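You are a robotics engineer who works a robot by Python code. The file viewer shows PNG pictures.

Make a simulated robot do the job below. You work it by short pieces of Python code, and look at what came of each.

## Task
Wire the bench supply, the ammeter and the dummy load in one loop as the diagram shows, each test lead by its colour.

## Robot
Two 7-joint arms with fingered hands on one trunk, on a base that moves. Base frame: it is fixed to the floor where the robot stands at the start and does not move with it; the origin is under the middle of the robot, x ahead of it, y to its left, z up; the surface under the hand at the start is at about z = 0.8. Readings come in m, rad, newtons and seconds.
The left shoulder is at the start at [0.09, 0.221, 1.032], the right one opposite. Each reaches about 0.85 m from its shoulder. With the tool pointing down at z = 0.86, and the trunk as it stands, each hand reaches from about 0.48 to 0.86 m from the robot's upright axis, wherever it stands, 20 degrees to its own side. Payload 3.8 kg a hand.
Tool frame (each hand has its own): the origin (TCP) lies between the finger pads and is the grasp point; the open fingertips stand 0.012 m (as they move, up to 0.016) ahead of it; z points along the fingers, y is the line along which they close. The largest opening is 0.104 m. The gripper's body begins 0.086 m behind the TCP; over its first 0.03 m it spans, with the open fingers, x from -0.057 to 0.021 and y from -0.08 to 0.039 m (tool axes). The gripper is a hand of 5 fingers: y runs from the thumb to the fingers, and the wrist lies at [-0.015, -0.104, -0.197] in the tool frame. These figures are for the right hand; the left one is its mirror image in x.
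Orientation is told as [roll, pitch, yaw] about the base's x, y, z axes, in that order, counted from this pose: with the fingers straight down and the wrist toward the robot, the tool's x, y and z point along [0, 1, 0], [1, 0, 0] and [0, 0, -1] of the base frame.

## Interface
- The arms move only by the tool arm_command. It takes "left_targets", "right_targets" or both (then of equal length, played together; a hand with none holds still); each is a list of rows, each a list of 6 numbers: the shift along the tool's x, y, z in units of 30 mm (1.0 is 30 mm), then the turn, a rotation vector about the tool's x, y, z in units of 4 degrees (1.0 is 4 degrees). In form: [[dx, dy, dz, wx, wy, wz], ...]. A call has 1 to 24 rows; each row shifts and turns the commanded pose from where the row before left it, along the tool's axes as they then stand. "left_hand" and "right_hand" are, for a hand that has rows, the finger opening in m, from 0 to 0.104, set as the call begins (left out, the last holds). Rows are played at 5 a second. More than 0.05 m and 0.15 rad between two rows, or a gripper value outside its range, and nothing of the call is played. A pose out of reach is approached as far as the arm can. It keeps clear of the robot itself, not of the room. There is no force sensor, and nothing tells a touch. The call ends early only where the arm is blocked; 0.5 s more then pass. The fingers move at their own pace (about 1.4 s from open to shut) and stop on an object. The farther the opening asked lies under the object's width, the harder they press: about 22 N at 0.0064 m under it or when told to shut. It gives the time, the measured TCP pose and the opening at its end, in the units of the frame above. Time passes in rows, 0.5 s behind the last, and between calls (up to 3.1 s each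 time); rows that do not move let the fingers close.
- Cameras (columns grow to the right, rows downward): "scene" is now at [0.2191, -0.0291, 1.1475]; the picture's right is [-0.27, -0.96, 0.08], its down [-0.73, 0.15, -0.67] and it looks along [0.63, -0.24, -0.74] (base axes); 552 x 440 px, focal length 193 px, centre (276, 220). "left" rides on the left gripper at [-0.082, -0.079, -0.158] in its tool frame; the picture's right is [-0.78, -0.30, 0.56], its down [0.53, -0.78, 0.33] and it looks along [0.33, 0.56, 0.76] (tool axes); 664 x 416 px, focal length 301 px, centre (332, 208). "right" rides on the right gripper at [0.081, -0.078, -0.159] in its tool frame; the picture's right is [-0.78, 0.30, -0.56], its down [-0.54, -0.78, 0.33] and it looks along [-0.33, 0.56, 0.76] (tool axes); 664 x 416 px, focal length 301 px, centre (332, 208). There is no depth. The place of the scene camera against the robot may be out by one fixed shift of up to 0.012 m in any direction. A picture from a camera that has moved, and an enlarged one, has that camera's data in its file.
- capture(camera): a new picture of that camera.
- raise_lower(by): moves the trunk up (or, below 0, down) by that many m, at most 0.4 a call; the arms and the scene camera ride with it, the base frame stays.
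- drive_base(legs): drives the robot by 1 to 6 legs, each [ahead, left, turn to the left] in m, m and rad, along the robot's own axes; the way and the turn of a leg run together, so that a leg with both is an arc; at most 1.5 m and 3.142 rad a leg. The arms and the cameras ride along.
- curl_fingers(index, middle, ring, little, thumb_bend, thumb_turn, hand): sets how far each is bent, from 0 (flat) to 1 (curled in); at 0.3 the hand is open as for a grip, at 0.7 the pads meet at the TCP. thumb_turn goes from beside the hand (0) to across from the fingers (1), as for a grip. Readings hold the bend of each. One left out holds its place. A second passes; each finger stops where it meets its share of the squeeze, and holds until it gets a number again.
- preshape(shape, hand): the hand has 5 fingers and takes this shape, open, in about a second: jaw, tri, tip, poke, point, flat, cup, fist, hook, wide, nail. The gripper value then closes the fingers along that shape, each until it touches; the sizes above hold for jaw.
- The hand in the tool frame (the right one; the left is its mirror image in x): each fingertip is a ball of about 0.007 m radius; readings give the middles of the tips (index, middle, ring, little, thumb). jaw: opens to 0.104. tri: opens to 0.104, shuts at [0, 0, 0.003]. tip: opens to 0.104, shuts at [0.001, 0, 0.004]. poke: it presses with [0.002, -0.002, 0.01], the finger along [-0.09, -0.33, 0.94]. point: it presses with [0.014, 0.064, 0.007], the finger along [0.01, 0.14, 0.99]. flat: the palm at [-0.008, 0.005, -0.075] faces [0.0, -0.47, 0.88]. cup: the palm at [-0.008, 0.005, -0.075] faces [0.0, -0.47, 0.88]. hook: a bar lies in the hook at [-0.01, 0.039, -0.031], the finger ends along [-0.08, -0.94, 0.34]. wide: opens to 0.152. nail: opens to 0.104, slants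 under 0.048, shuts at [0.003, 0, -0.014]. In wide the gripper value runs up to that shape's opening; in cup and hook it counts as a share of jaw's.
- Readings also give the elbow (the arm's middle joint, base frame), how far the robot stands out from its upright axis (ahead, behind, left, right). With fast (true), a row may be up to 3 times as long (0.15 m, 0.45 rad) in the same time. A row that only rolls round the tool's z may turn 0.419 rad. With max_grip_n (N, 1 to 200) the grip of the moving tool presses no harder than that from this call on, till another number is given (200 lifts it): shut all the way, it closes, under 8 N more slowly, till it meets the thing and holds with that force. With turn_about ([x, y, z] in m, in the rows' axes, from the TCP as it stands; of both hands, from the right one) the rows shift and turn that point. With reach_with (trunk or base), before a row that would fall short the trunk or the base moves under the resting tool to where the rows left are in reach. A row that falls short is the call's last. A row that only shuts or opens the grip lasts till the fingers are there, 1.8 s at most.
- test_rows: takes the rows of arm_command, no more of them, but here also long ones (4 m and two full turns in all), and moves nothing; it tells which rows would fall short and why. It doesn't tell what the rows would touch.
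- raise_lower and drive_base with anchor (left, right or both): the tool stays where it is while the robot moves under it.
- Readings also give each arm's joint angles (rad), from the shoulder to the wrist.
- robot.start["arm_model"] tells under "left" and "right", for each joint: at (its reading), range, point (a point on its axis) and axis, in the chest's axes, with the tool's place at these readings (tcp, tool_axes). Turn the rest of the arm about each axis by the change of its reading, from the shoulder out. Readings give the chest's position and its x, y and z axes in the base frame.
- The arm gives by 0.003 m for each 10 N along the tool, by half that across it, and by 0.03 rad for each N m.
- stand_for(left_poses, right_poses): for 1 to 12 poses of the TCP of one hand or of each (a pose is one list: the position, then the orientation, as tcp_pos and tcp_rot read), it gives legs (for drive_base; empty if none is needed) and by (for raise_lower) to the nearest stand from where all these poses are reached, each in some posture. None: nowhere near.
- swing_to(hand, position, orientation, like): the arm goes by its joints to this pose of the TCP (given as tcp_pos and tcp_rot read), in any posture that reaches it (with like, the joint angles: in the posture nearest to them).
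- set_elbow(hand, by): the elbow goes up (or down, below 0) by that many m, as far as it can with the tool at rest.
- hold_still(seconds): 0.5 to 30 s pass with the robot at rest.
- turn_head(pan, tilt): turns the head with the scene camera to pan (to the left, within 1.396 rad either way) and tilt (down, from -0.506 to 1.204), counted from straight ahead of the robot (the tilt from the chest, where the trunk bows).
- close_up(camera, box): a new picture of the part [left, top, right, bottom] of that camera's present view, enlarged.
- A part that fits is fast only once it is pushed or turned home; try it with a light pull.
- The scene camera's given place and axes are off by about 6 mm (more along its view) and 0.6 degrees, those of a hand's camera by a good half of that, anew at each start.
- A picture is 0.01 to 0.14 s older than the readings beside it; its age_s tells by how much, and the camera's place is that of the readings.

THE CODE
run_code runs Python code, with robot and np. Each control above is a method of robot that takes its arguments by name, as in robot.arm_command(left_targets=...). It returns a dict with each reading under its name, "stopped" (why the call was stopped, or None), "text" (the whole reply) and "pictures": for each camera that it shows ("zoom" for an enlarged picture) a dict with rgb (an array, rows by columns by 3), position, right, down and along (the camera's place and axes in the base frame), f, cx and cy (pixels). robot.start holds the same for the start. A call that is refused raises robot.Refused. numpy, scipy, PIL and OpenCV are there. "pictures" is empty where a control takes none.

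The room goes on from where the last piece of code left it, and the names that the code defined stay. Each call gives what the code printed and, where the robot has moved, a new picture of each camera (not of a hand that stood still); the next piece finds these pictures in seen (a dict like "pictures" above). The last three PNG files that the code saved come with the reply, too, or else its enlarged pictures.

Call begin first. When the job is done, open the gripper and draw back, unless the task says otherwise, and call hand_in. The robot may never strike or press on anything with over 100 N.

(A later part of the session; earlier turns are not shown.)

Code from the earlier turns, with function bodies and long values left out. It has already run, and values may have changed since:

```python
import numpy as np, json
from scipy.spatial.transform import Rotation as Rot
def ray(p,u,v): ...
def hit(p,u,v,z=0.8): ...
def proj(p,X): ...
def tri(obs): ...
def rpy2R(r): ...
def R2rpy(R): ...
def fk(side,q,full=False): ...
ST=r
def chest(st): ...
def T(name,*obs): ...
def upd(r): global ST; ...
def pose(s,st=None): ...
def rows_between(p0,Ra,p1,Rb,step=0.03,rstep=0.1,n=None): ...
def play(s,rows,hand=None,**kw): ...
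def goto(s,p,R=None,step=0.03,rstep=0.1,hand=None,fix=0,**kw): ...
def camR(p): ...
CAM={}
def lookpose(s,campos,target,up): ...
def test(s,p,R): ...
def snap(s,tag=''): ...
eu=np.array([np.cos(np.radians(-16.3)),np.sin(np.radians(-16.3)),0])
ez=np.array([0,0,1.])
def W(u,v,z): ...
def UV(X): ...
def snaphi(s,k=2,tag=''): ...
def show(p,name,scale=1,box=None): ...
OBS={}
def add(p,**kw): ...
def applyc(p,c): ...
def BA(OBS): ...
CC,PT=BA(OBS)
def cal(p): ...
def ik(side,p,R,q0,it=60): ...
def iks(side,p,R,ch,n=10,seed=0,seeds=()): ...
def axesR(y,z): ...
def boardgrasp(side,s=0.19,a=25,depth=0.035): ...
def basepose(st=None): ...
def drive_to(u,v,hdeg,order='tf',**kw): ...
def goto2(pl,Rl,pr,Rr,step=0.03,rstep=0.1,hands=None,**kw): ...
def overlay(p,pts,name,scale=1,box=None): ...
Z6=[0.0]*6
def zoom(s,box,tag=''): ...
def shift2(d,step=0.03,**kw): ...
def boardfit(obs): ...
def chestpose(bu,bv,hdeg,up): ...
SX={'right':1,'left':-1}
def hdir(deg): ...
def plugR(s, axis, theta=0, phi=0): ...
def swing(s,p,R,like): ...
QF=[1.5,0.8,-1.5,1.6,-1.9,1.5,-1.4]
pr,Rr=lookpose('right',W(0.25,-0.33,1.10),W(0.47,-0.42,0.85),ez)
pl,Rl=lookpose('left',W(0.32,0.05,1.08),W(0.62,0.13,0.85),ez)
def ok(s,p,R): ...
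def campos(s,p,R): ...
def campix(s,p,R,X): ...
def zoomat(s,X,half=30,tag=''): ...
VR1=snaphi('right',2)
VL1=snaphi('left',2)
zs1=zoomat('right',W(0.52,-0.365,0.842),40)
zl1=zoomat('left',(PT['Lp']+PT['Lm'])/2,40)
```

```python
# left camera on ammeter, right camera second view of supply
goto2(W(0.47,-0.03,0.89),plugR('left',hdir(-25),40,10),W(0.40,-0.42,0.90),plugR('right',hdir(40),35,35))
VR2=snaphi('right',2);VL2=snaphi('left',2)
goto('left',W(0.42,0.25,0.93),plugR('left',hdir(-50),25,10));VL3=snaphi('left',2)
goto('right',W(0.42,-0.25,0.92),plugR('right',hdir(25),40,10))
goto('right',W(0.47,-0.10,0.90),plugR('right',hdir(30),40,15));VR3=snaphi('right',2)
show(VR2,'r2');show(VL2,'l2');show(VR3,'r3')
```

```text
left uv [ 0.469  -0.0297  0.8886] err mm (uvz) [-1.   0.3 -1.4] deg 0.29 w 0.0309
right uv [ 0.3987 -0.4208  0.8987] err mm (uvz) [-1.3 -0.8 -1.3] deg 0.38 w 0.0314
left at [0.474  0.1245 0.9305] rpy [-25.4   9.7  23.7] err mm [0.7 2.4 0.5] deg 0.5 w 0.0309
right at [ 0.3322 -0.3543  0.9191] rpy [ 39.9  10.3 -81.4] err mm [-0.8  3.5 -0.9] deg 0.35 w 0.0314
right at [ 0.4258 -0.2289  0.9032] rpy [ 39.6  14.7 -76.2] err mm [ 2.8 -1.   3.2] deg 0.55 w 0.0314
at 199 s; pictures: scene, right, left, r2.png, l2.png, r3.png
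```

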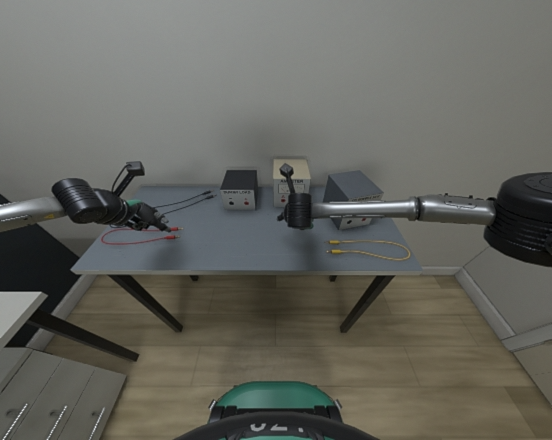

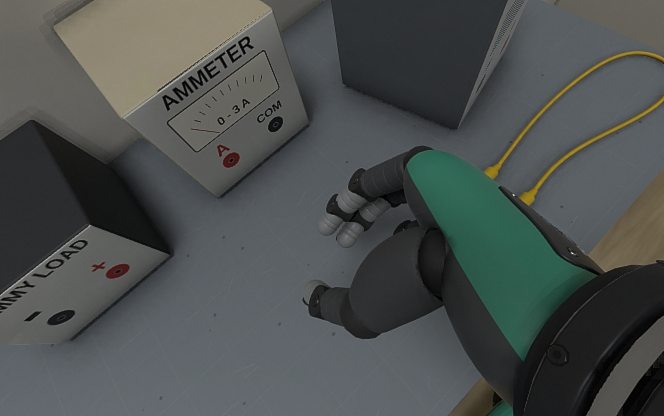

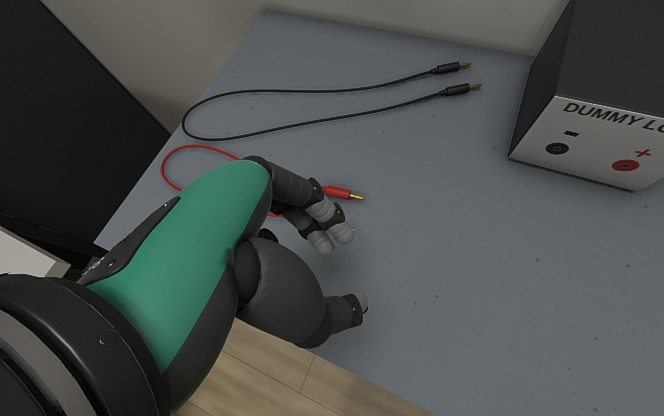

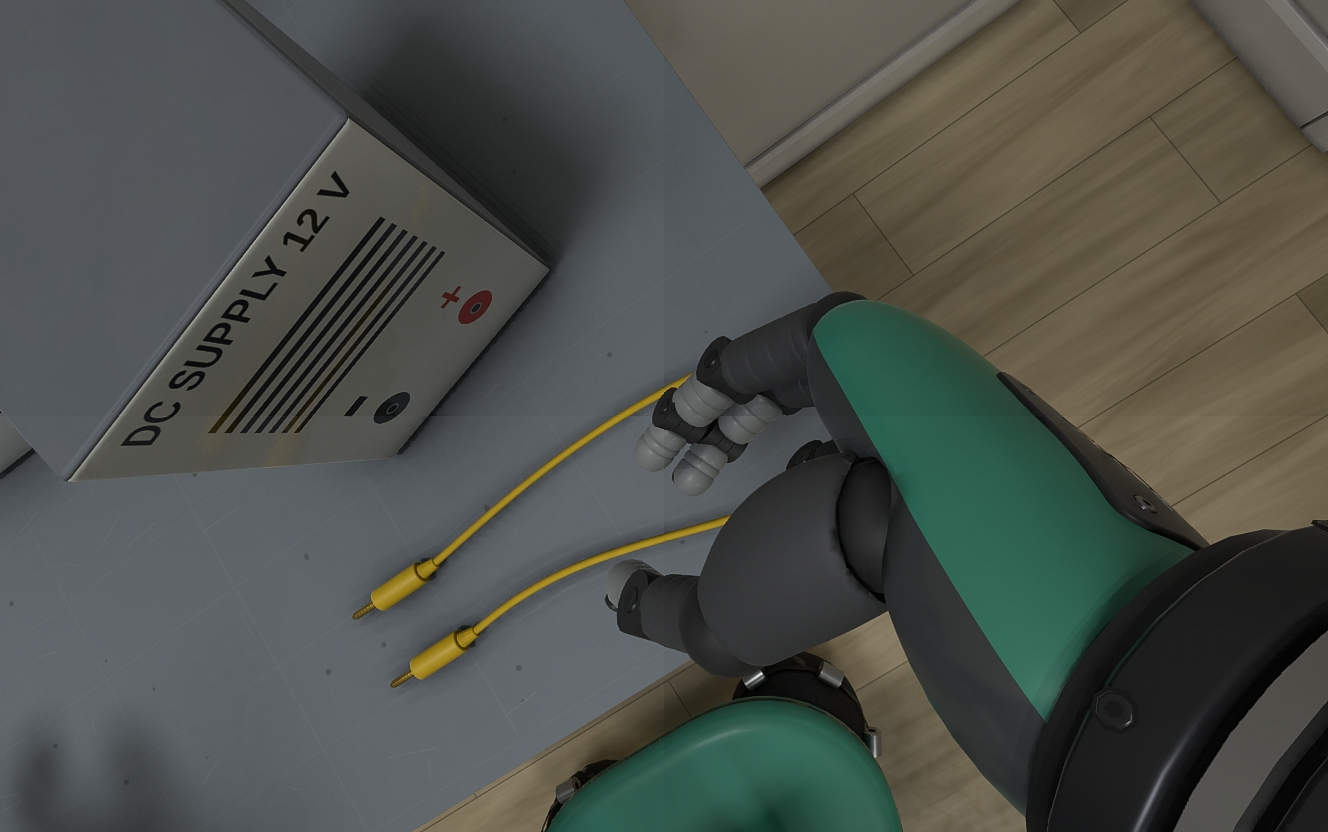

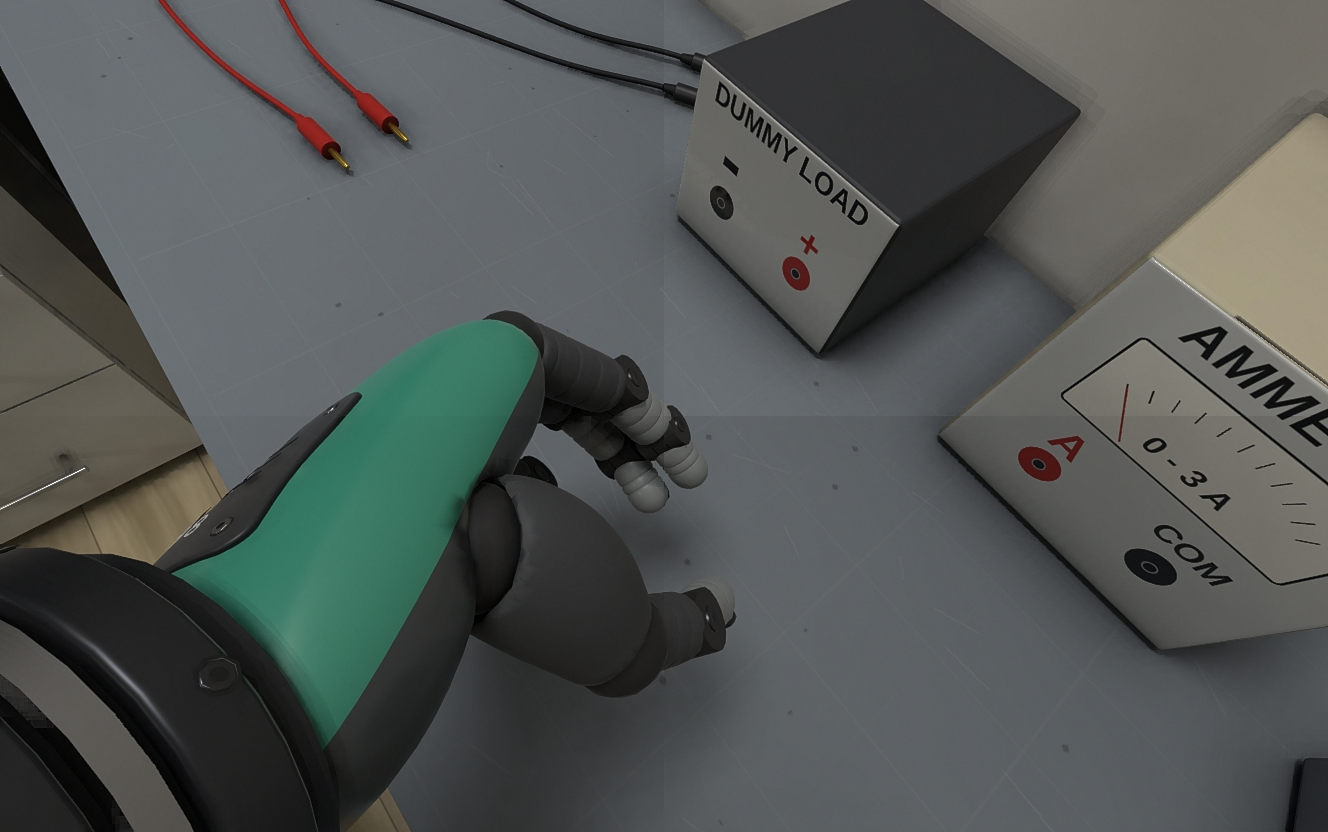

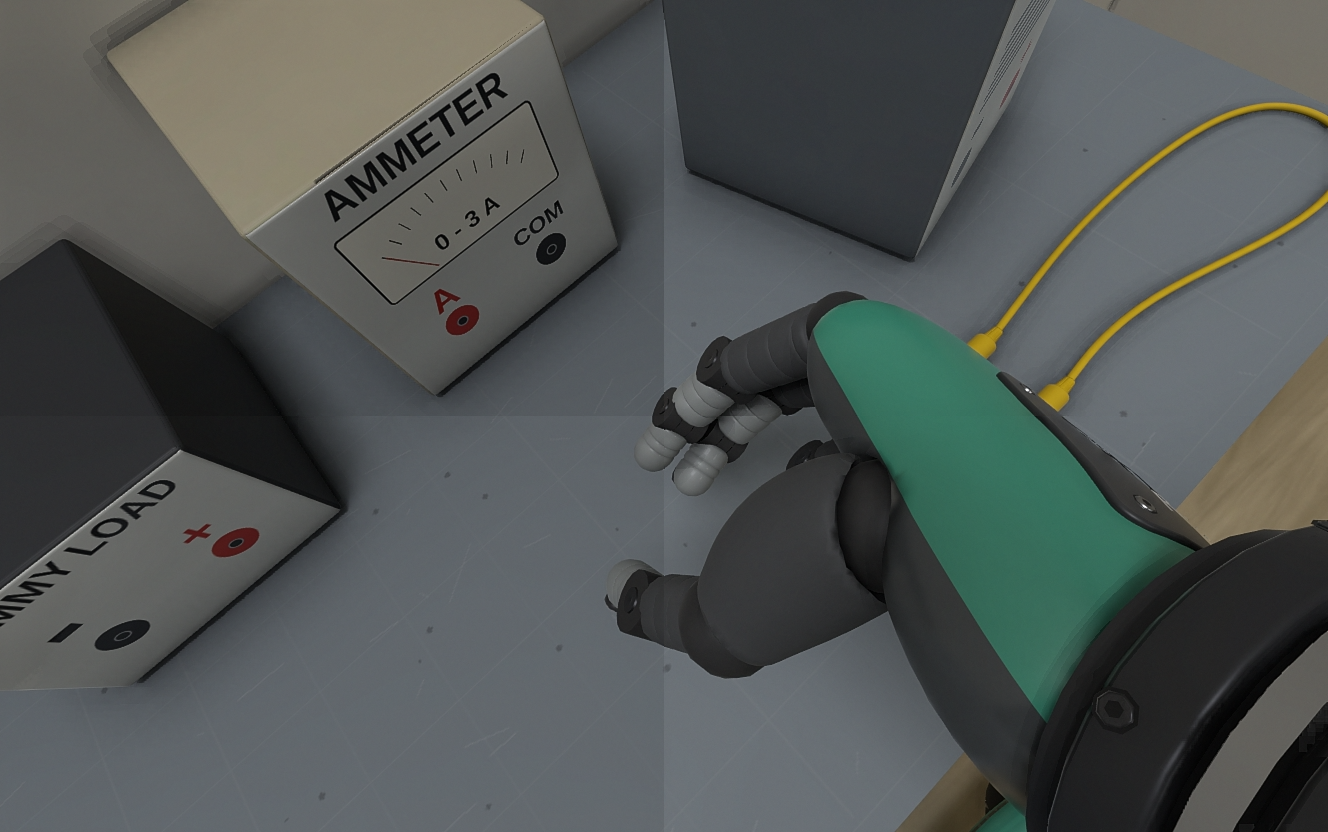

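```python
show(VL3,'l3');show(VR1,'plug',5,(390,560,570,740))
```

```text
at 199 s; pictures: l3.png, plug.png
```

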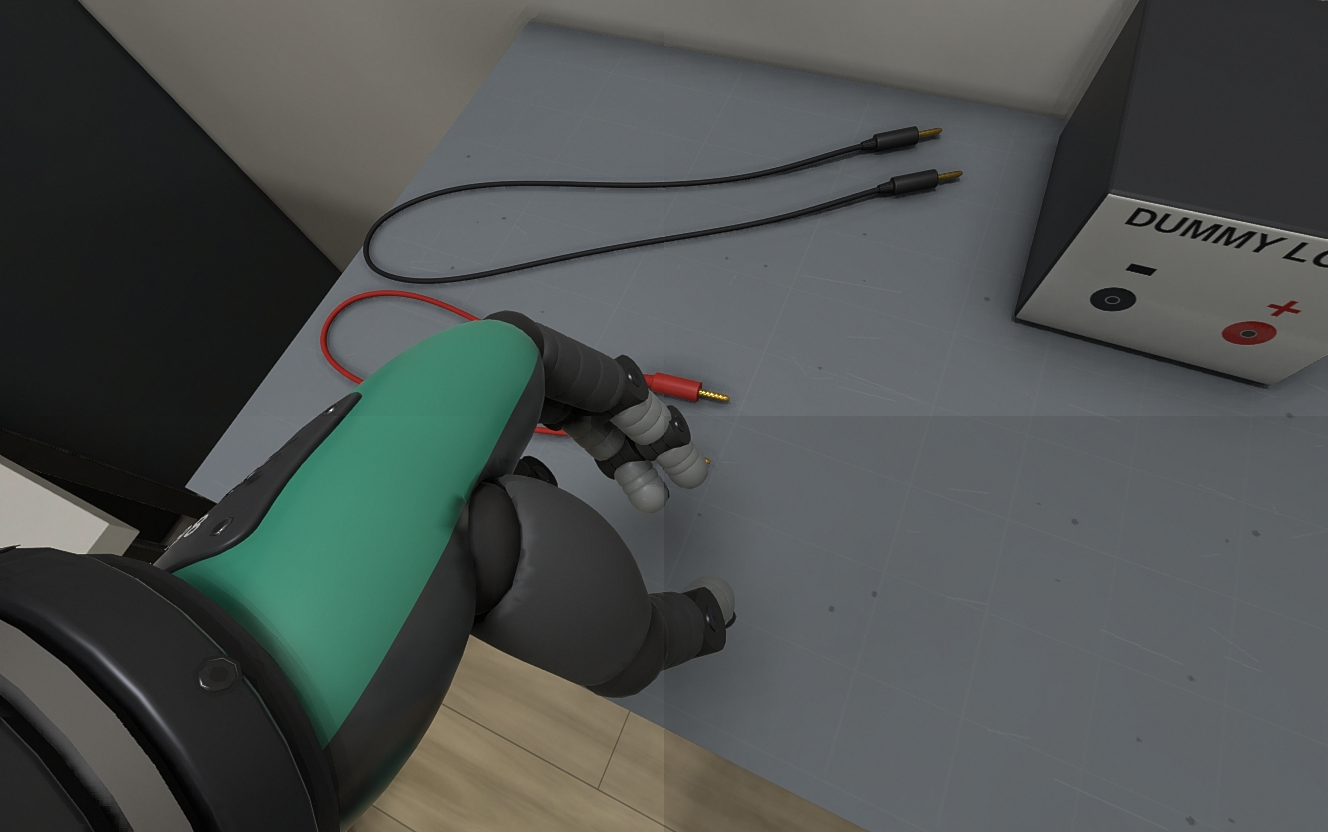

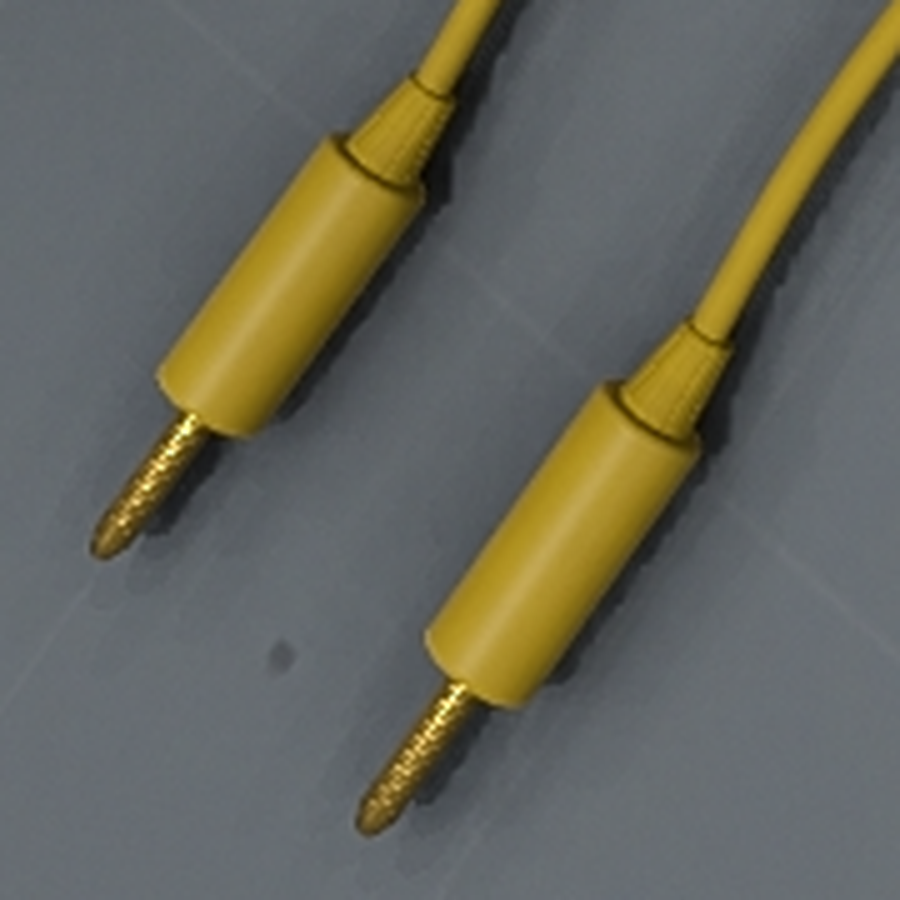

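```python
add(VR1,Sp=(452,324.3),Sm=(400.7,429.2),COM=(63,582),y1=(409.5,671),y2=(463,726.5),y1r=(467,591),y2r=(522,642),y1f=(431,640),y2f=(485,695),sTFL=(127,426),sTFR=(314,106),sfL=(414,502),sfR=(508,299),tBR=(368,61),tFR2=(911,302),
    g1=(577,341),g2=(353,637),g3=(396,749),g4=(585,651),g5=(236,606))
add(VR2,Sp=(476,307.3),Sm=(392.5,408),y1=(353,617.5),y2=(391,686),y1r=(422,572),y2r=(463,640),y1f=(376,602),y2f=(415,671),sTFL=(68,481),sTFR=(349,119),sfL=(397,456),sfR=(549,269),g1=(609.5,354.5),g2=(306.5,557),g3=(328.5,672),g4=(518.5,668))
add(VR3,A=(463,320.3),COM=(551.7,249),Lp=(236.3,543),Lm=(123,635.7),aTFL=(246,236),aTFR=(543,18),lTFR=(181,450),lTBR=(65,239),aTBL=(107,54),g6=(447.5,475),g7=(485,496.5),g8=(375.5,511.5),g9=(429.5,630),g10=(559,648),g11=(322,796),g1=(1085,150),g4=(1123.5,414))
add(VL1,Lm=(877.3,347.7),Lp=(943.2,446.3),A=(1143,692.5),COM=(1223.5,811),lTFL=(920,221),lTFR=(1098,475),lTBL=(1106,139),lTBR=(1265,340),r1=(540,195),r2=(475,220.5),r1r=(495,129),r2r=(427,150),r1f=(521,167),r2f=(456,193),k1=(897,167),k2=(880,205),k1r=(843,133),k2r=(825,171),
    g8=(930,546),g6=(958.5,624),g7=(937,665),g9=(824.5,597),g10=(796,737.5),g11=(707,487),g12=(808,299.5),g13=(573,735.5))
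add(VL2,Lm=(721,202.7),Lp=(795.3,273.7),A=(1039,464.3),COM=(1149.3,567.3),lTFL=(705,58),lTFR=(901,225),lTBR=(1081,110),aTFL=(1153,258),r1=(409,143),r2=(349.5,169),r1f=(391,124),r2f=(331,150),g8=(816,384),g6=(855,449),g7=(835,486.5),g9=(708.5,437),g13=(338.5,305),g5=(1065.5,748))
add(VL3,Lm=(1113,299.7),Lp=(1248.5,333.7),lTFL=(1109,194),r1=(729,399),r1f=(699,392.5),r1r=(655,383),k1=(942,130),k2=(962,173.5),k1r=(875,143),k2r=(893,186),g12=(987,299),g11=(1074.5,521.5),g13=(831.5,609),g9=(1256,533),tBL=(533,20),g8=(1290,416))
CC,PT2=BA(OBS)
print(CC)
for k in sorted(PT2): print(k,UV(PT2[k]), np.round(UV(PT2[k]-PT[k])*1000,1) if k in PT else '')
```

```text
rms 14.431203237251017 sd [0.6718 0.7489 1.0781 1.2758 1.2181 1.4526 0.5934 0.7396 1.0956 1.1014 1.0831 1.426 ]
out lTFL 11 [-0.7244  2.2164]
out lTFR 1 [-2.2739  2.2643]
out lBFR 8 [2.3215 0.1778]
out aTBL 3 [-2.9101  0.1521]
out aTBL 6 [3.4796 0.4473]
out aTFL 6 [0.2924 2.4569]
out bBL 2 [-2.9288  0.4461]
out bBR 2 [1.0669 2.1643]
out sBFL 4 [2.587  0.2283]
out r1 6 [2.1842 0.3969]
out sfL 10 [ 3.2184 -0.0994]
out g13 11 [-112.4974 -339.6848]
per-pic [[ 0.5 -0.2  0.1  0.3  1.4  0.5]
 [-0.3  0.3 -0.  -0.5 -0.3  0.1]
 [-0.   0.3 -0.4 -0.7 -0.4 -0. ]
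 [-0.4 -0.2 -0.   0.2 -0.5 -0.1]
 [-0.1 -0.   0.1 -0.6 -0.1  0.2]
 [-0.2 -0.9  0.1  1.8 -0.6 -0.5]
 [ 0.2  1.  -0.2 -0.1  0.6  1.9]
 [-0.   0.1  0.1 -0.5 -0.4  0. ]
 [-0.  -0.2  0.9  0.3  0.2  0.3]
 [-0.   0.3 -0.2 -0.5  0.1 -0.6]
 [ 0.1  0.1  0.8  0.1 -0.2  0.5]
 [ 0.2 -0.2 -0.3  0.4  0.3  0.4]
 [ 0.1  0.2 -0.2 -0.3  0.  -0.5]
 [-0.  -0.3  0.3  0.4  0.1 -0.9]
 [ 0.1 -0.3 -0.7  0.3  0.3 -0.8]]
{'left': array([-0.0036, -0.0018, -0.0031,  0.0086, -0.0025, -0.0128]), 'right': array([ 0.0001,  0.0015, -0.0027, -0.0057, -0.0016, -0.0032])}
A [ 0.6378 -0.1038  0.8418] [-0.7 -1.5 -1.3]
COM [ 0.6364 -0.1639  0.8412] [-0.6 -1.3 -1.1]
Lm [0.6259 0.1034 0.8418] [-0.4 -1.5 -0.5]
Lp [0.6243 0.0435 0.8415] [-0.2 -1.2 -0.5]
Sm [ 0.5086 -0.3355  0.8409] 
Sp [ 0.5217 -0.3945  0.8404] 
aBFL [ 0.6412 -0.0666  0.8051] [-0.6 -1.4 -0.1]
aBFR [ 0.6369 -0.2024  0.805 ] [-1.  -1.2 -0.1]
aTBL [ 0.7873 -0.0696  0.9449] [-0.6 -1.9 -0.1]
aTBR [ 0.7837 -0.2068  0.9446] [-1.  -1.6 -0.5]
aTFL [ 0.6396 -0.0653  0.9442] [-0.5 -1.8  0. ]
aTFR [ 0.6362 -0.2023  0.9447] [-0.8 -1.1 -0.2]
bBL [0.5902 0.2484 0.8104] [ 0.5 -1.7 -0.1]
bBR [ 0.5876 -0.1701  0.8078] [-0.9 -1.1  0.1]
bTL [0.4396 0.2493 1.0675] [ 1.  -1.5  0.1]
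bTR [ 0.4378 -0.17    1.0661] [-0.2 -0.8  0. ]
dA [0.5132 0.0121 0.9401] [ 0.  -1.1  0.1]
dC [0.5133 0.0672 0.9396] [ 0.2 -1.2  0.1]
dLm [0.5139 0.1466 0.9403] [ 0.4 -1.3 -0. ]
dLp [0.5145 0.2014 0.9394] [ 0.6 -1.2 -0.2]
dSm [ 0.5127 -0.122   0.9395] [-0.4 -0.9  0.2]
dSp [ 0.513  -0.0675  0.9402] [-0.2 -1.   0.3]
fFL [0.3985 0.2446 0.809 ] [ 0.8 -0.2 -0.6]
fFR [ 0.3966 -0.1698  0.8034] [-0.6 -0.6  0.5]
g1 [ 0.4777 -0.4262  0.8012] 
g10 [ 0.4899 -0.0306  0.8021] 
g11 [0.5191 0.0889 0.8017] 
g12 [0.6399 0.1528 0.8016] 
g13 [0.4346 0.1889 0.8014] 
g2 [ 0.489  -0.2281  0.8014] 
g3 [ 0.4316 -0.2048  0.8017] 
g4 [ 0.3768 -0.2966  0.8012] 
g5 [ 0.5662 -0.196   0.8012] 
g6 [ 0.5996 -0.0421  0.8017] 
g7 [ 0.5746 -0.0496  0.8021] 
g8 [ 0.6122 -0.0019  0.8019] 
g9 [0.5416 0.0109 0.8018] 
k1 [0.763  0.2063 0.8068] [ 0.1 -2.2 -0.3]
k1r [0.7453 0.2464 0.8028] 
k2 [0.7276 0.1861 0.8075] [ 0.4 -1.7 -1.2]
k2r [0.7117 0.2257 0.8019] 
lBFL [0.6285 0.1371 0.8097] [ 0.  -1.7 -0.2]
lBFR [0.6245 0.0087 0.8078] [-0.3 -1.5 -0. ]
lTBL [0.7755 0.1327 0.9046] [ 0.  -1.9 -0.5]
lTBR [0.772  0.0052 0.9044] [-0.4 -1.9 -0.4]
lTFL [0.6282 0.1368 0.9041] [ 0.3 -1.8  0. ]
lTFR [0.6242 0.0095 0.9044] [-0.2 -1.2  0.1]
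r1 [0.526  0.2758 0.8045] [ 2.  -1.6 -7.5]
r1f [0.5239 0.2936 0.807 ] 
r1r [0.5215 0.3204 0.8085] 
r2 [0.4856 0.2729 0.8053] 
r2f [0.4839 0.2906 0.8072] 
sBBL [ 0.6474 -0.273   0.8019] [-1.3 -1.1  0.2]
sBFL [ 0.503  -0.3032  0.8039] [-1.1 -0.5  0.4]
sTBL [ 0.6467 -0.2708  0.9539] [-1.  -1.2 -0.4]
sTBR [ 0.6742 -0.3954  0.9532] [-1.4 -1.2 -0.5]
sTFL [ 0.5025 -0.3021  0.9529] [-1.  -0.4  0.4]
sTFR [ 0.5295 -0.427   0.9533] 
sfL [ 0.5026 -0.3035  0.804 ] 
sfR [ 0.5293 -0.427   0.8073] 
tBL [0.8131 0.558  0.802 ] [ 1.  -3.5  0.1]
tBR [ 0.7801 -0.5408  0.7994] [-1.2 -3.  -3. ]
tFR [ 0.3274 -0.5386  0.7894] [0.1 5.6 5.2]
y1 [ 0.4462 -0.2382  0.8075] [-0.3 -0.5  1. ]
y1f [ 0.4449 -0.2566  0.8104] 
y1r [ 0.4439 -0.2852  0.8089] 
y2 [ 0.4062 -0.2365  0.8073] [-0.8  0.2  1.4]
y2f [ 0.405  -0.2542  0.8093] 
y2r [ 0.4042 -0.283   0.807 ]
at 199 s; pictures: none, as the robot has not moved
```

```python
OBS['g13']=[o for o in OBS['g13'] if o[0] is not VL1]
import io,contextlib
with contextlib.redirect_stdout(io.StringIO()): CC,PT2=BA(OBS)
PT0=dict(PT);PT.update(PT2)
def unit(v): return np.array(v)/np.linalg.norm(v)
def nrm(l,r): d=l-r; d[2]=0; return unit(np.cross(d,ez))
AX={'L':nrm(PT['lTFL']+PT['lBFL']+PT['Lm'],PT['lTFR']+PT['lBFR']+PT['Lp']),'A':nrm(PT['aTFL']+PT['aBFL'],PT['aTFR']+PT['aBFR']),'S':nrm(PT['sTFL']+PT['sfL'],PT['sTFR']+PT['sfR'])}
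def head(a): a=UV(a); return np.degrees(np.arctan2(a[1],a[0]))
print({k:head(v) for k,v in AX.items()},CC, {k:UV(PT[k]) for k in ('A','COM','Lm','Lp','Sm','Sp','y1','y1f','y1r')})
ZT=0.8012
def ongnd(p,u,v,h=0.006): return hit(cal(p),u,v,ZT+h)
for P_,pts in ((VR1,[(409.5,671),(431,640),(467,591)]),(VR2,[(353,617.5),(376,602),(422,572)])): print([UV(ongnd(P_,*q)) for q in pts])
ax=unit((PT['y1']-PT['y1r'])*[1,1,0]);print(head(ax))
tipy1=PT['y1']
def pickpose(s,tip,ax,theta=6,phi=0,back=0.036,clear=0.0):
    R=plugR(s,ax,theta,phi); c=tip-ax*back; sx=SX[s]
    tips=np.array([[sx*0.009,0.013,0.004],[-sx*0.009,0.013,0.004],[0,-0.013,0.003]])
    low=(tips@R.T)[:,2].min()-0.007
    mid=R@np.array([0,0,0.0035])
    return np.array([c[0]-mid[0],c[1]-mid[1],ZT+clear-low]),R
pp,PR=pickpose('right',tipy1,ax);print(UV(pp))
for bu,bv in ((-0.02,-0.03),(0.02,-0.03),(-0.05,0.0)):
  for up in (0.18,0.24):
    ch=chestpose(bu,bv,-1.5,up)
    for nm,p,R in (('pick',pp,PR),('COM',PT['COM']-AX['A']*0.02,plugR('right',AX['A'],6,25)),('Lp',PT['Lp']-AX['L']*0.02,plugR('right',AX['L'],6,35))):
        print(bu,bv,up,nm,[(np.round(q,1).tolist(),round(float(m),2),np.round(e,2).tolist()) for q,m,e in iks('right',p,R,ch,0,seeds=[QF])])
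```

```text
{'L': np.float64(-1.748326140895637), 'A': np.float64(-1.6234188420715865), 'S': np.float64(12.198757043060606)} {'left': array([-0.0037, -0.0016, -0.003 ,  0.0088, -0.0024, -0.0128]), 'right': array([ 0.0001,  0.0016, -0.0026, -0.0056, -0.0016, -0.0033])} {'A': array([ 0.6378, -0.1037,  0.8416]), 'COM': array([ 0.6364, -0.1639,  0.841 ]), 'Lm': array([0.6259, 0.1035, 0.8417]), 'Lp': array([0.6243, 0.0435, 0.8414]), 'Sm': array([ 0.5086, -0.3355,  0.8407]), 'Sp': array([ 0.5217, -0.3944,  0.8403]), 'y1': array([ 0.4462, -0.2381,  0.8074]), 'y1f': array([ 0.4449, -0.2566,  0.8103]), 'y1r': array([ 0.4438, -0.2852,  0.8087])}
[array([ 0.4464, -0.2377,  0.8072]), array([ 0.446 , -0.2555,  0.8072]), array([ 0.4444, -0.2847,  0.8072])]
[array([ 0.4463, -0.2379,  0.8072]), array([ 0.4457, -0.2535,  0.8072]), array([ 0.4441, -0.2838,  0.8072])]
87.17163241044351
[ 0.4444 -0.2745  0.8131]
-0.02 -0.03 0.18 pick [([1.0, 1.2, -1.4, 2.0, -2.6, 0.8, -1.9], 0.27, [0.11, -0.51, 1.12])]
-0.02 -0.03 0.18 COM [([1.5, 0.2, -1.7, 0.7, -1.8, 1.4, -0.9], 0.59, [0.29, -0.29, 1.14])]
-0.02 -0.03 0.18 Lp []
-0.02 -0.03 0.24 pick [([1.2, 1.3, -1.4, 2.2, -2.5, 0.9, -1.9], 0.34, [0.11, -0.53, 1.09])]
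-0.02 -0.03 0.24 COM [([1.7, 0.3, -1.8, 1.0, -1.7, 1.5, -0.8], 0.55, [0.31, -0.33, 1.12])]
-0.02 -0.03 0.24 Lp [([1.6, -0.2, -1.7, 0.6, -1.7, 1.4, -0.7], 0.22, [0.31, -0.18, 1.1])]
0.02 -0.03 0.18 pick [([0.8, 1.3, -1.3, 2.1, -2.7, 0.9, -1.9], 0.19, [0.12, -0.52, 1.12])]
0.02 -0.03 0.18 COM [([1.5, 0.4, -1.8, 1.1, -1.8, 1.4, -0.7], 0.63, [0.32, -0.33, 1.15])]
0.02 -0.03 0.18 Lp [([1.4, -0.1, -1.7, 0.7, -1.8, 1.3, -0.6], 0.27, [0.33, -0.19, 1.13])]
0.02 -0.03 0.24 pick [([1.0, 1.4, -1.3, 2.3, -2.5, 0.9, -1.9], 0.2, [0.12, -0.54, 1.1])]
0.02 -0.03 0.24 COM [([1.7, 0.5, -1.8, 1.3, -1.7, 1.5, -0.6], 0.54, [0.34, -0.36, 1.13])]
0.02 -0.03 0.24 Lp [([1.6, -0.0, -1.7, 1.0, -1.7, 1.4, -0.5], 0.4, [0.36, -0.23, 1.11])]
-0.05 0.0 0.18 pick [([1.1, 1.2, -1.5, 1.9, -2.5, 0.7, -2.0], 0.39, [0.09, -0.48, 1.13])]
-0.05 0.0 0.18 COM [([1.4, -0.0, -1.8, 0.2, -1.7, 1.3, -1.2], 0.16, [0.26, -0.19, 1.14])]
-0.05 0.0 0.18 Lp []
-0.05 0.0 0.24 pick [([1.2, 1.3, -1.4, 2.0, -2.4, 0.9, -2.1], 0.47, [0.09, -0.5, 1.09])]
-0.05 0.0 0.24 COM [([1.7, 0.3, -1.7, 0.8, -1.7, 1.4, -1.0], 0.56, [0.28, -0.28, 1.11])]
-0.05 0.0 0.24 Lp []
at 199 s; pictures: none, as the robot has not moved
```

```python
goto2(W(0.42,0.25,1.05),plugR('left',hdir(-50),15,15),W(0.38,-0.25,1.03),plugR('right',hdir(65),10,10))
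upd(robot.raise_lower(by=-0.075))
drive_to(-0.01,-0.03,-1.7)
upd(robot.turn_head(pan=-0.15,tilt=0.6))
print(ST['trunk travel left (down, up)'],UV(pose('right')[0]),UV(pose('left')[0]))
print(test('right',pp+ez*0.04,PR)[:200])
goto('right',pp+ez*0.12-eu*0.02,PR,hand=0.026)
goto('right',pp+ez*0.035,PR,fix=1)
print(ST['right_joint angles'])
def plugpts(tip,ax): return {'tip':tip,'f':tip-ax*0.018,'r':tip-ax*0.047}
z=zoomat('right',tipy1-ax*0.03,50)
overlay(z,plugpts(tipy1,ax),'z',1.5)
zz=zoomat('scene',tipy1,50);show(zz,'zs',1.5)
```

```text
left uv [0.4199 0.2494 1.0496] err mm (uvz) [-0.1 -0.6 -0.4] deg 0.33 w 0.0309
right uv [ 0.3776 -0.2501  1.0255] err mm (uvz) [-2.4 -0.1 -4.5] deg 0.31 w 0.0314
base [-0.0139 -0.0294 -1.4617]
[-0.212, 0.244] [ 0.465  -0.2293  0.9507] [0.5063 0.2708 0.9722]
every row is in reach
right fingertips at the last pose, as now bent (base frame): [[0.374, -0.386, 0.851], [0.368, -0.403, 0.849], [0.333, -0.414, 0.906], [0.328, -0.425, 0.912], [0.328, -0.38, 0.851
right at [ 0.3291 -0.3812  0.9342] rpy [  5.9  -0.1 -19.1] err mm [-1.2  1.3  1.1] deg 0.16 w 0.0266
right at [ 0.3503 -0.3882  0.8484] rpy [  6.    0.  -19.2] err mm [ 0.8 -0.   0.3] deg 0.08 w 0.0266
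[1.248, 1.363, -1.367, 2.26, -2.353, 1.004, -1.984]
at 209 s; pictures: scene, right, left, z.png, zs.png
```

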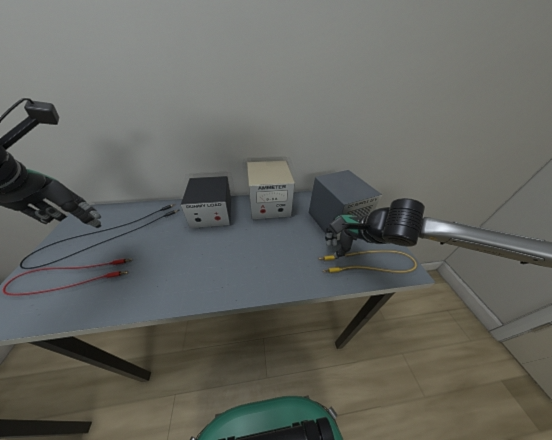

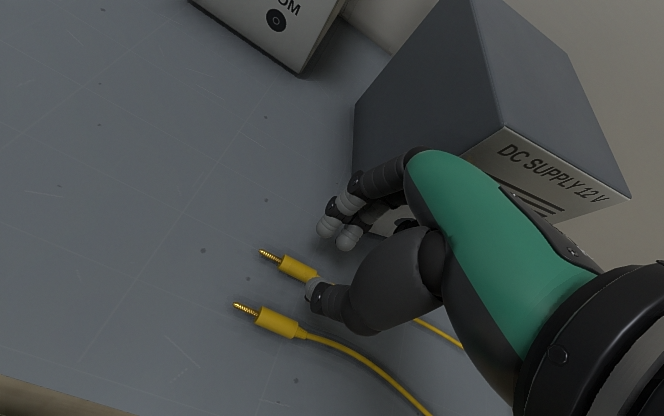

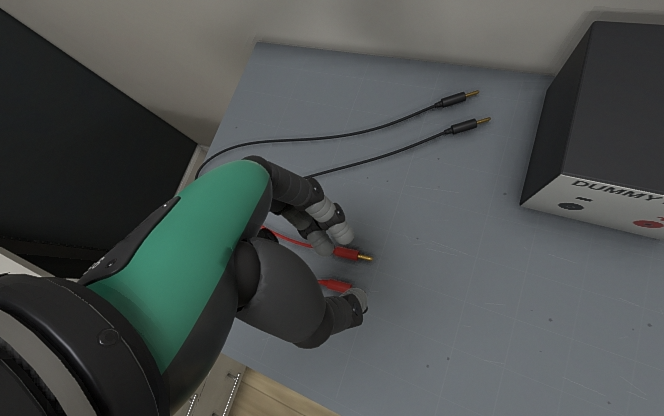

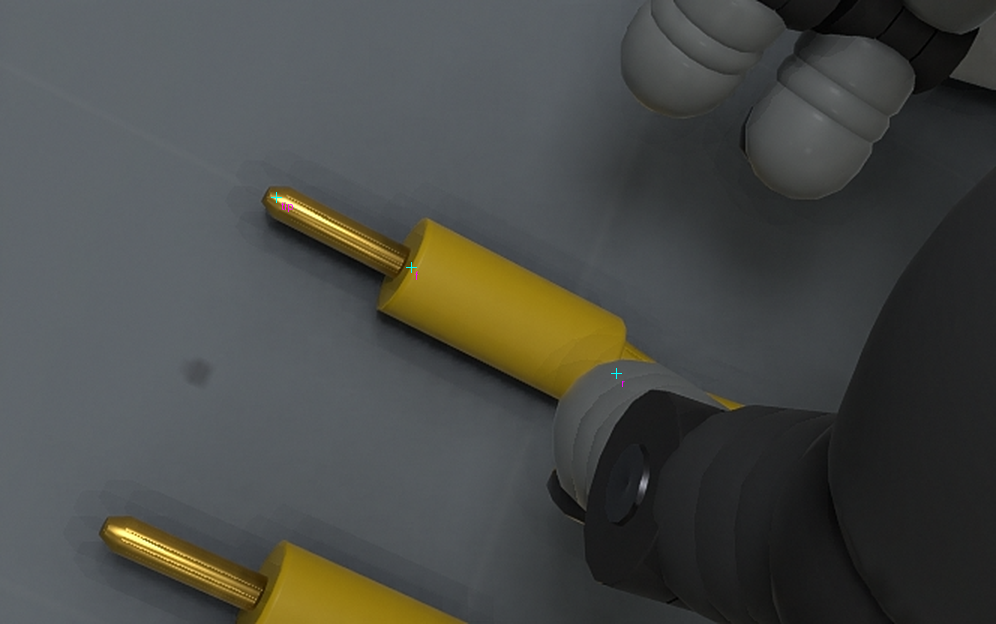

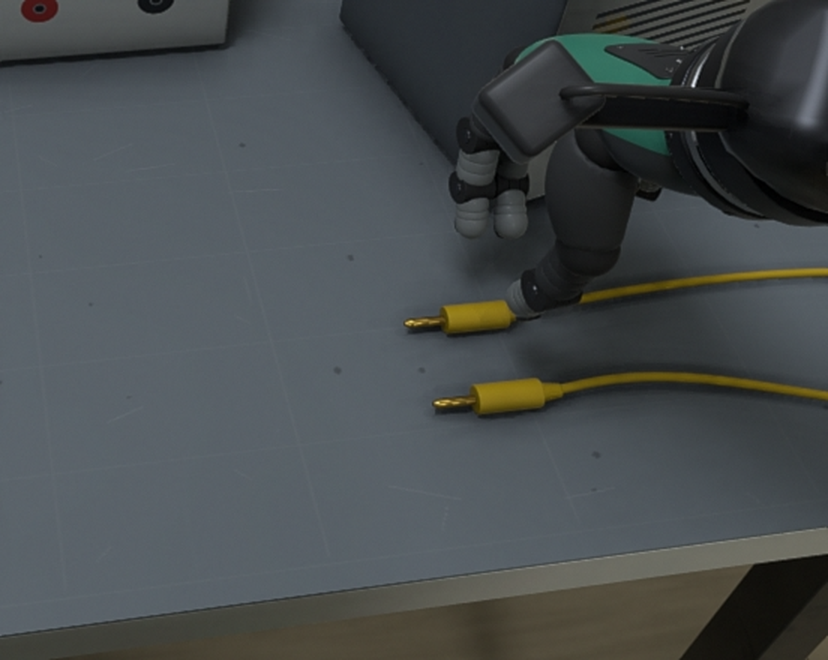

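```python
def rel(s,d,rv=None,step=0.01,rstep=0.05,hand=None,quiet=False,**kw):
    p0,Ra=pose(s); Rb=Ra if rv is None else Rot.from_rotvec(rv).as_matrix()@Ra
    r=play(s,rows_between(p0,Ra,p0+np.array(d),Rb,step,rstep),hand,**kw)
    if not quiet: print(s,'moved mm (uvz)',np.round(UV(pose(s)[0]-p0)*1000,1),'now',UV(pose(s)[0]),'w',r[s+'_width'])
    return r
def tipsW(s):
    p,R=pose(s); return p+np.array(ST[s+'_fingertips'])[[0,1,4]]@R.T
tipy1=PT['y1']+ax*0.0012
pp,PR=pickpose('right',tipy1,ax,back=0.035)
goto('right',pp+ez*0.005,PR,step=0.008,fix=1)
for i in range(6):
    rel('right',-ez*0.001,quiet=True)
    print(i,np.round(UV(pose('right')[0]-pp)*1000,1),np.round((tipsW('right')[:,2]-0.007-ZT)*1000,1),np.round(np.array(ST['right_fingertips'])[[0,1,4]]*1000,1).tolist())
z=zoomat('right',tipy1-ax*0.03,50);show(z,'z',1.5)
zz=zoomat('scene',tipy1,36);show(zz,'zs',1.5)
```

```text
right at [ 0.3494 -0.3857  0.8182] rpy [  6.    0.1 -19.2] err mm [-0.8  0.4  0.1] deg 0.14 w 0.0266
0 [0.6 0.1 5.4] [7.  6.  7.8] [[9.2, 19.3, 4.2], [-9.4, 20.9, 3.3], [0.5, -21.5, 2.6]]
1 [-0.3  0.4  2.8] [4.4 3.4 5.2] [[9.2, 19.3, 4.2], [-9.4, 20.9, 3.3], [0.5, -21.5, 2.6]]
2 [-0.3 -0.   2.3] [3.9 2.9 4.7] [[9.2, 19.3, 4.2], [-9.4, 20.9, 3.3], [0.5, -21.5, 2.6]]
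3 [ 0.6 -1.   1.8] [3.4 2.4 4.2] [[9.2, 19.3, 4.2], [-9.4, 20.9, 3.3], [0.5, -21.5, 2.6]]
4 [ 0.8  0.6 -0.4] [1.2 0.2 2. ] [[9.2, 19.3, 4.2], [-9.4, 20.9, 3.3], [0.5, -21.5, 2.6]]
5 [ 1.1  0.6 -0.8] [ 0.9 -0.2  1.6] [[9.2, 19.3, 4.2], [-9.4, 20.9, 3.3], [0.5, -21.5, 2.6]]
at 215 s; pictures: scene, right, z.png, zs.png
```

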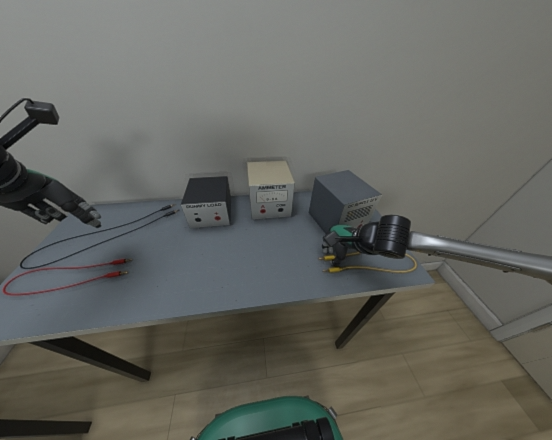

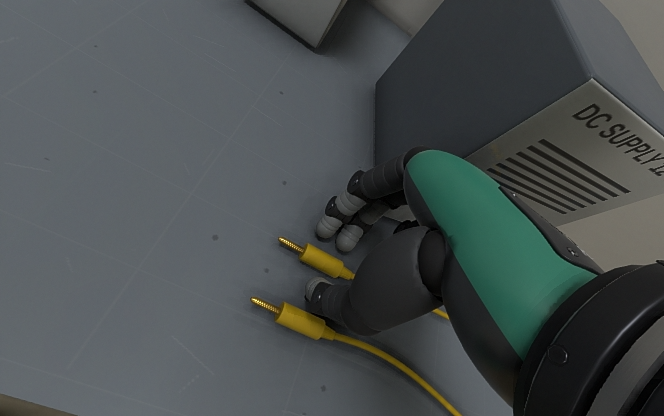

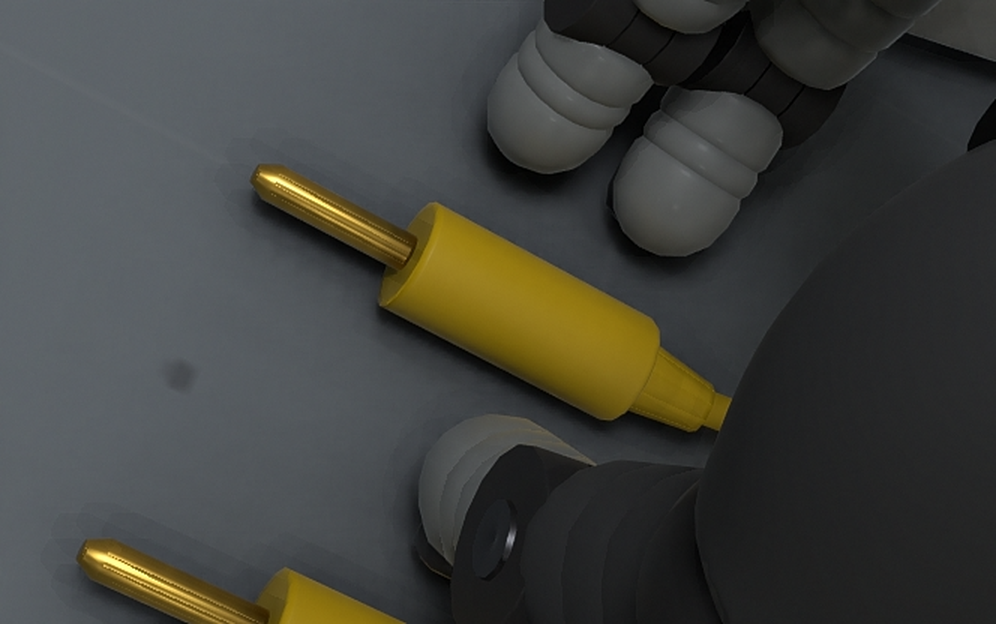

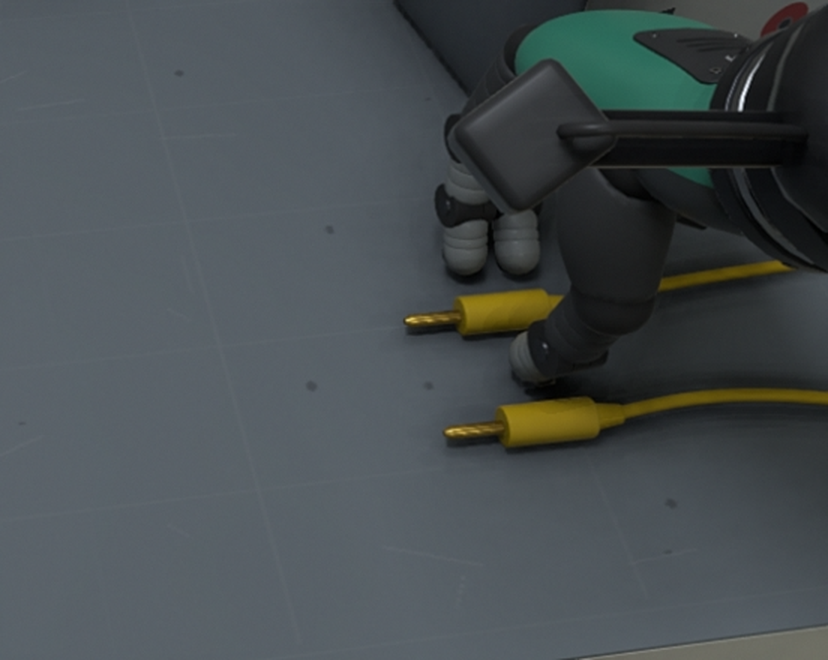

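```python
ims=[z['rgb']]
for i in range(2):
    rel('right',-ez*0.001,quiet=True)
    print(i,np.round(UV(pose('right')[0]-pp)*1000,1),np.round((tipsW('right')[:,2]-0.007-ZT)*1000,1),np.round(np.array(ST['right_fingertips'])[[0,1,4]]*1000,1).tolist(),ST['right_tcp_rot'])
    ims.append(zoom('right',[240,200,400,300])['rgb'])
show(np.hstack(ims[1:]),'z',1.2)
```

```text
0 [ 0.9  0.5 -0.6] [1.1 0.7 1.8] [[9.2, 19.3, 4.2], [-8.3, 20.4, 2.8], [0.5, -21.5, 2.6]] [0.103, 0.0, -0.335]
1 [ 1.3  0.2 -0.4] [1.3 0.8 1.9] [[9.2, 19.3, 4.2], [-8.5, 18.8, 2.9], [0.5, -21.5, 2.6]] [0.104, -0.003, -0.336]
at 216 s; pictures: scene, z.png
```

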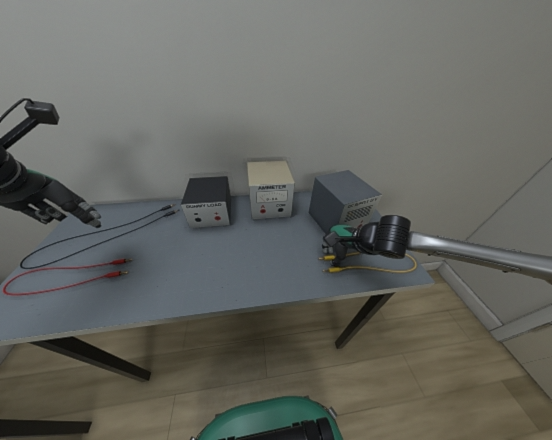

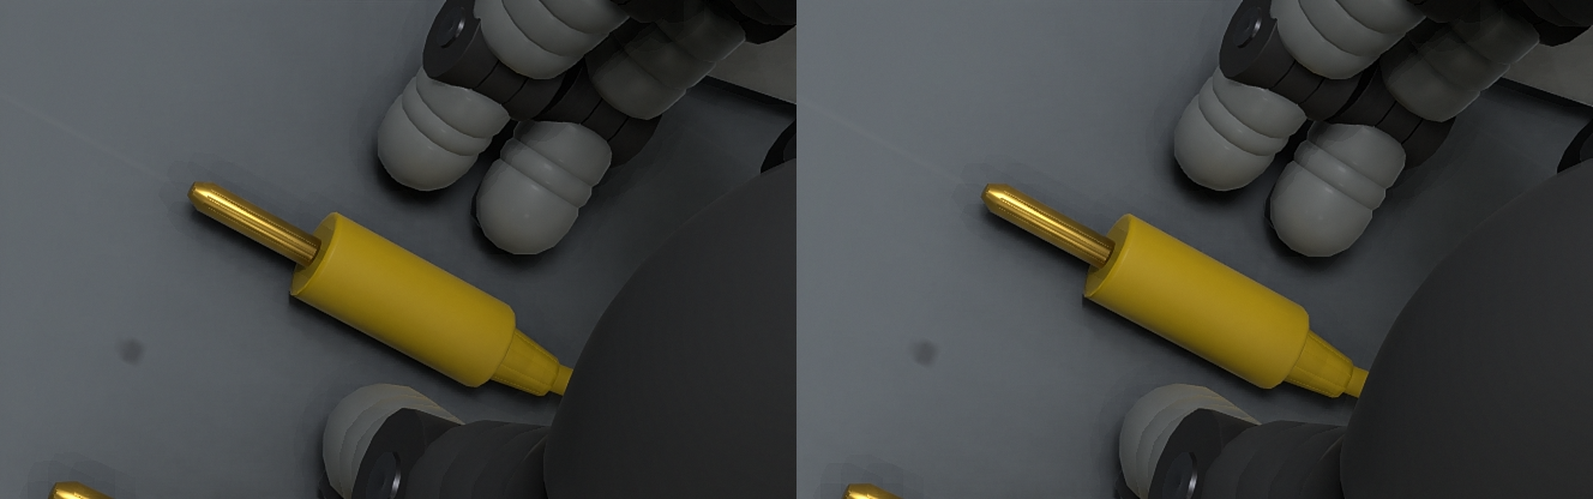

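```python
rel('right',ez*0.002)
r=play('right',[Z6]*6,hand=0.0,max_grip_n=8)
print(r['right_width'],np.round(np.array(ST['right_fingertips'])[[0,1,4]]*1000,1).tolist(),UV(pose('right')[0]-pp))
i1=zoom('right',[240,200,400,300])['rgb']
r=play('right',[Z6]*5,hand=0.0,max_grip_n=20)
print(r['right_width'],np.round(np.array(ST['right_fingertips'])[[0,1,4]]*1000,1).tolist(),UV(pose('right')[0]-pp))
i2=zoom('right',[240,200,400,300])['rgb']
show(np.hstack([i1,i2]),'z',1.2)
```

```text
right moved mm (uvz) [ 0.6 -0.   0.5] now [ 0.4464 -0.272   0.8132] w 0.0265
0.0068 [[9.1, 6.6, 4.2], [-9.0, 8.7, 3.1], [-0.1, -13.1, 3.2]] [ 0.0011 -0.0002  0.0001]
0.0039 [[6.7, 6.5, 4.2], [-7.5, 8.0, 3.7], [0.9, -11.8, 1.6]] [ 0.0014 -0.      0.0001]
at 220 s; pictures: scene, right, z.png
```

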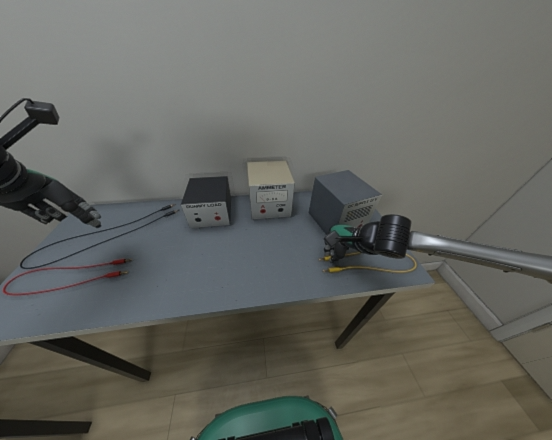

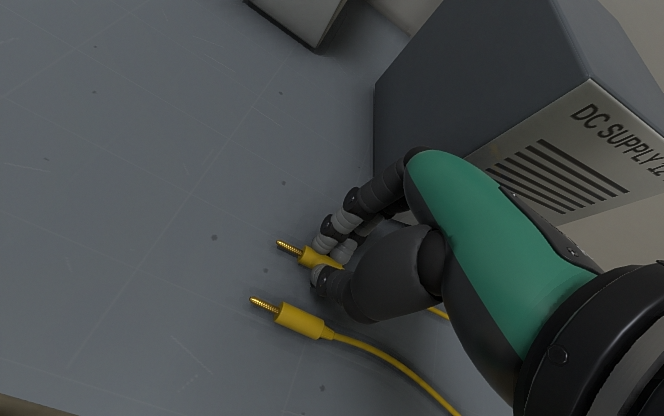

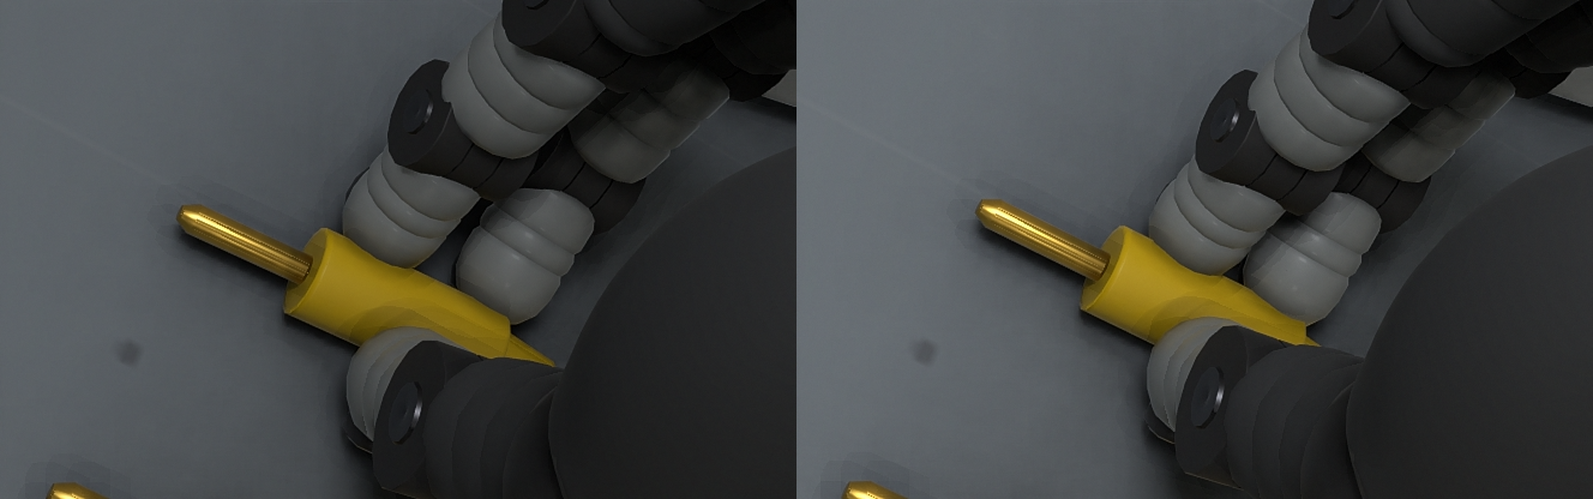

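```python
rel('right',ez*0.012,step=0.003)
i1=zoom('right',[240,200,400,300])['rgb']
rel('right',ez*0.035-eu*0.005,step=0.008)
i2=zoom('right',[240,200,400,300])['rgb']
print(np.round(np.array(ST['right_fingertips'])[[0,1,4]]*1000,1).tolist())
show(np.hstack([i1,i2]),'z',1.2)
zz=zoomat('scene',pose('right')[0],40);show(zz,'zs',1.5)
```

```text
right moved mm (uvz) [-0.3  0.6 10.8] now [ 0.4456 -0.2717  0.824 ] w 0.0
right moved mm (uvz) [-4.1 -0.1 34.9] now [ 0.4414 -0.2717  0.8589] w 0.0
[[10.0, 0.5, 2.6], [-10.2, 1.1, 2.2], [-0.2, -2.0, 0.9]]
at 223 s; pictures: scene, right, z.png, zs.png
```

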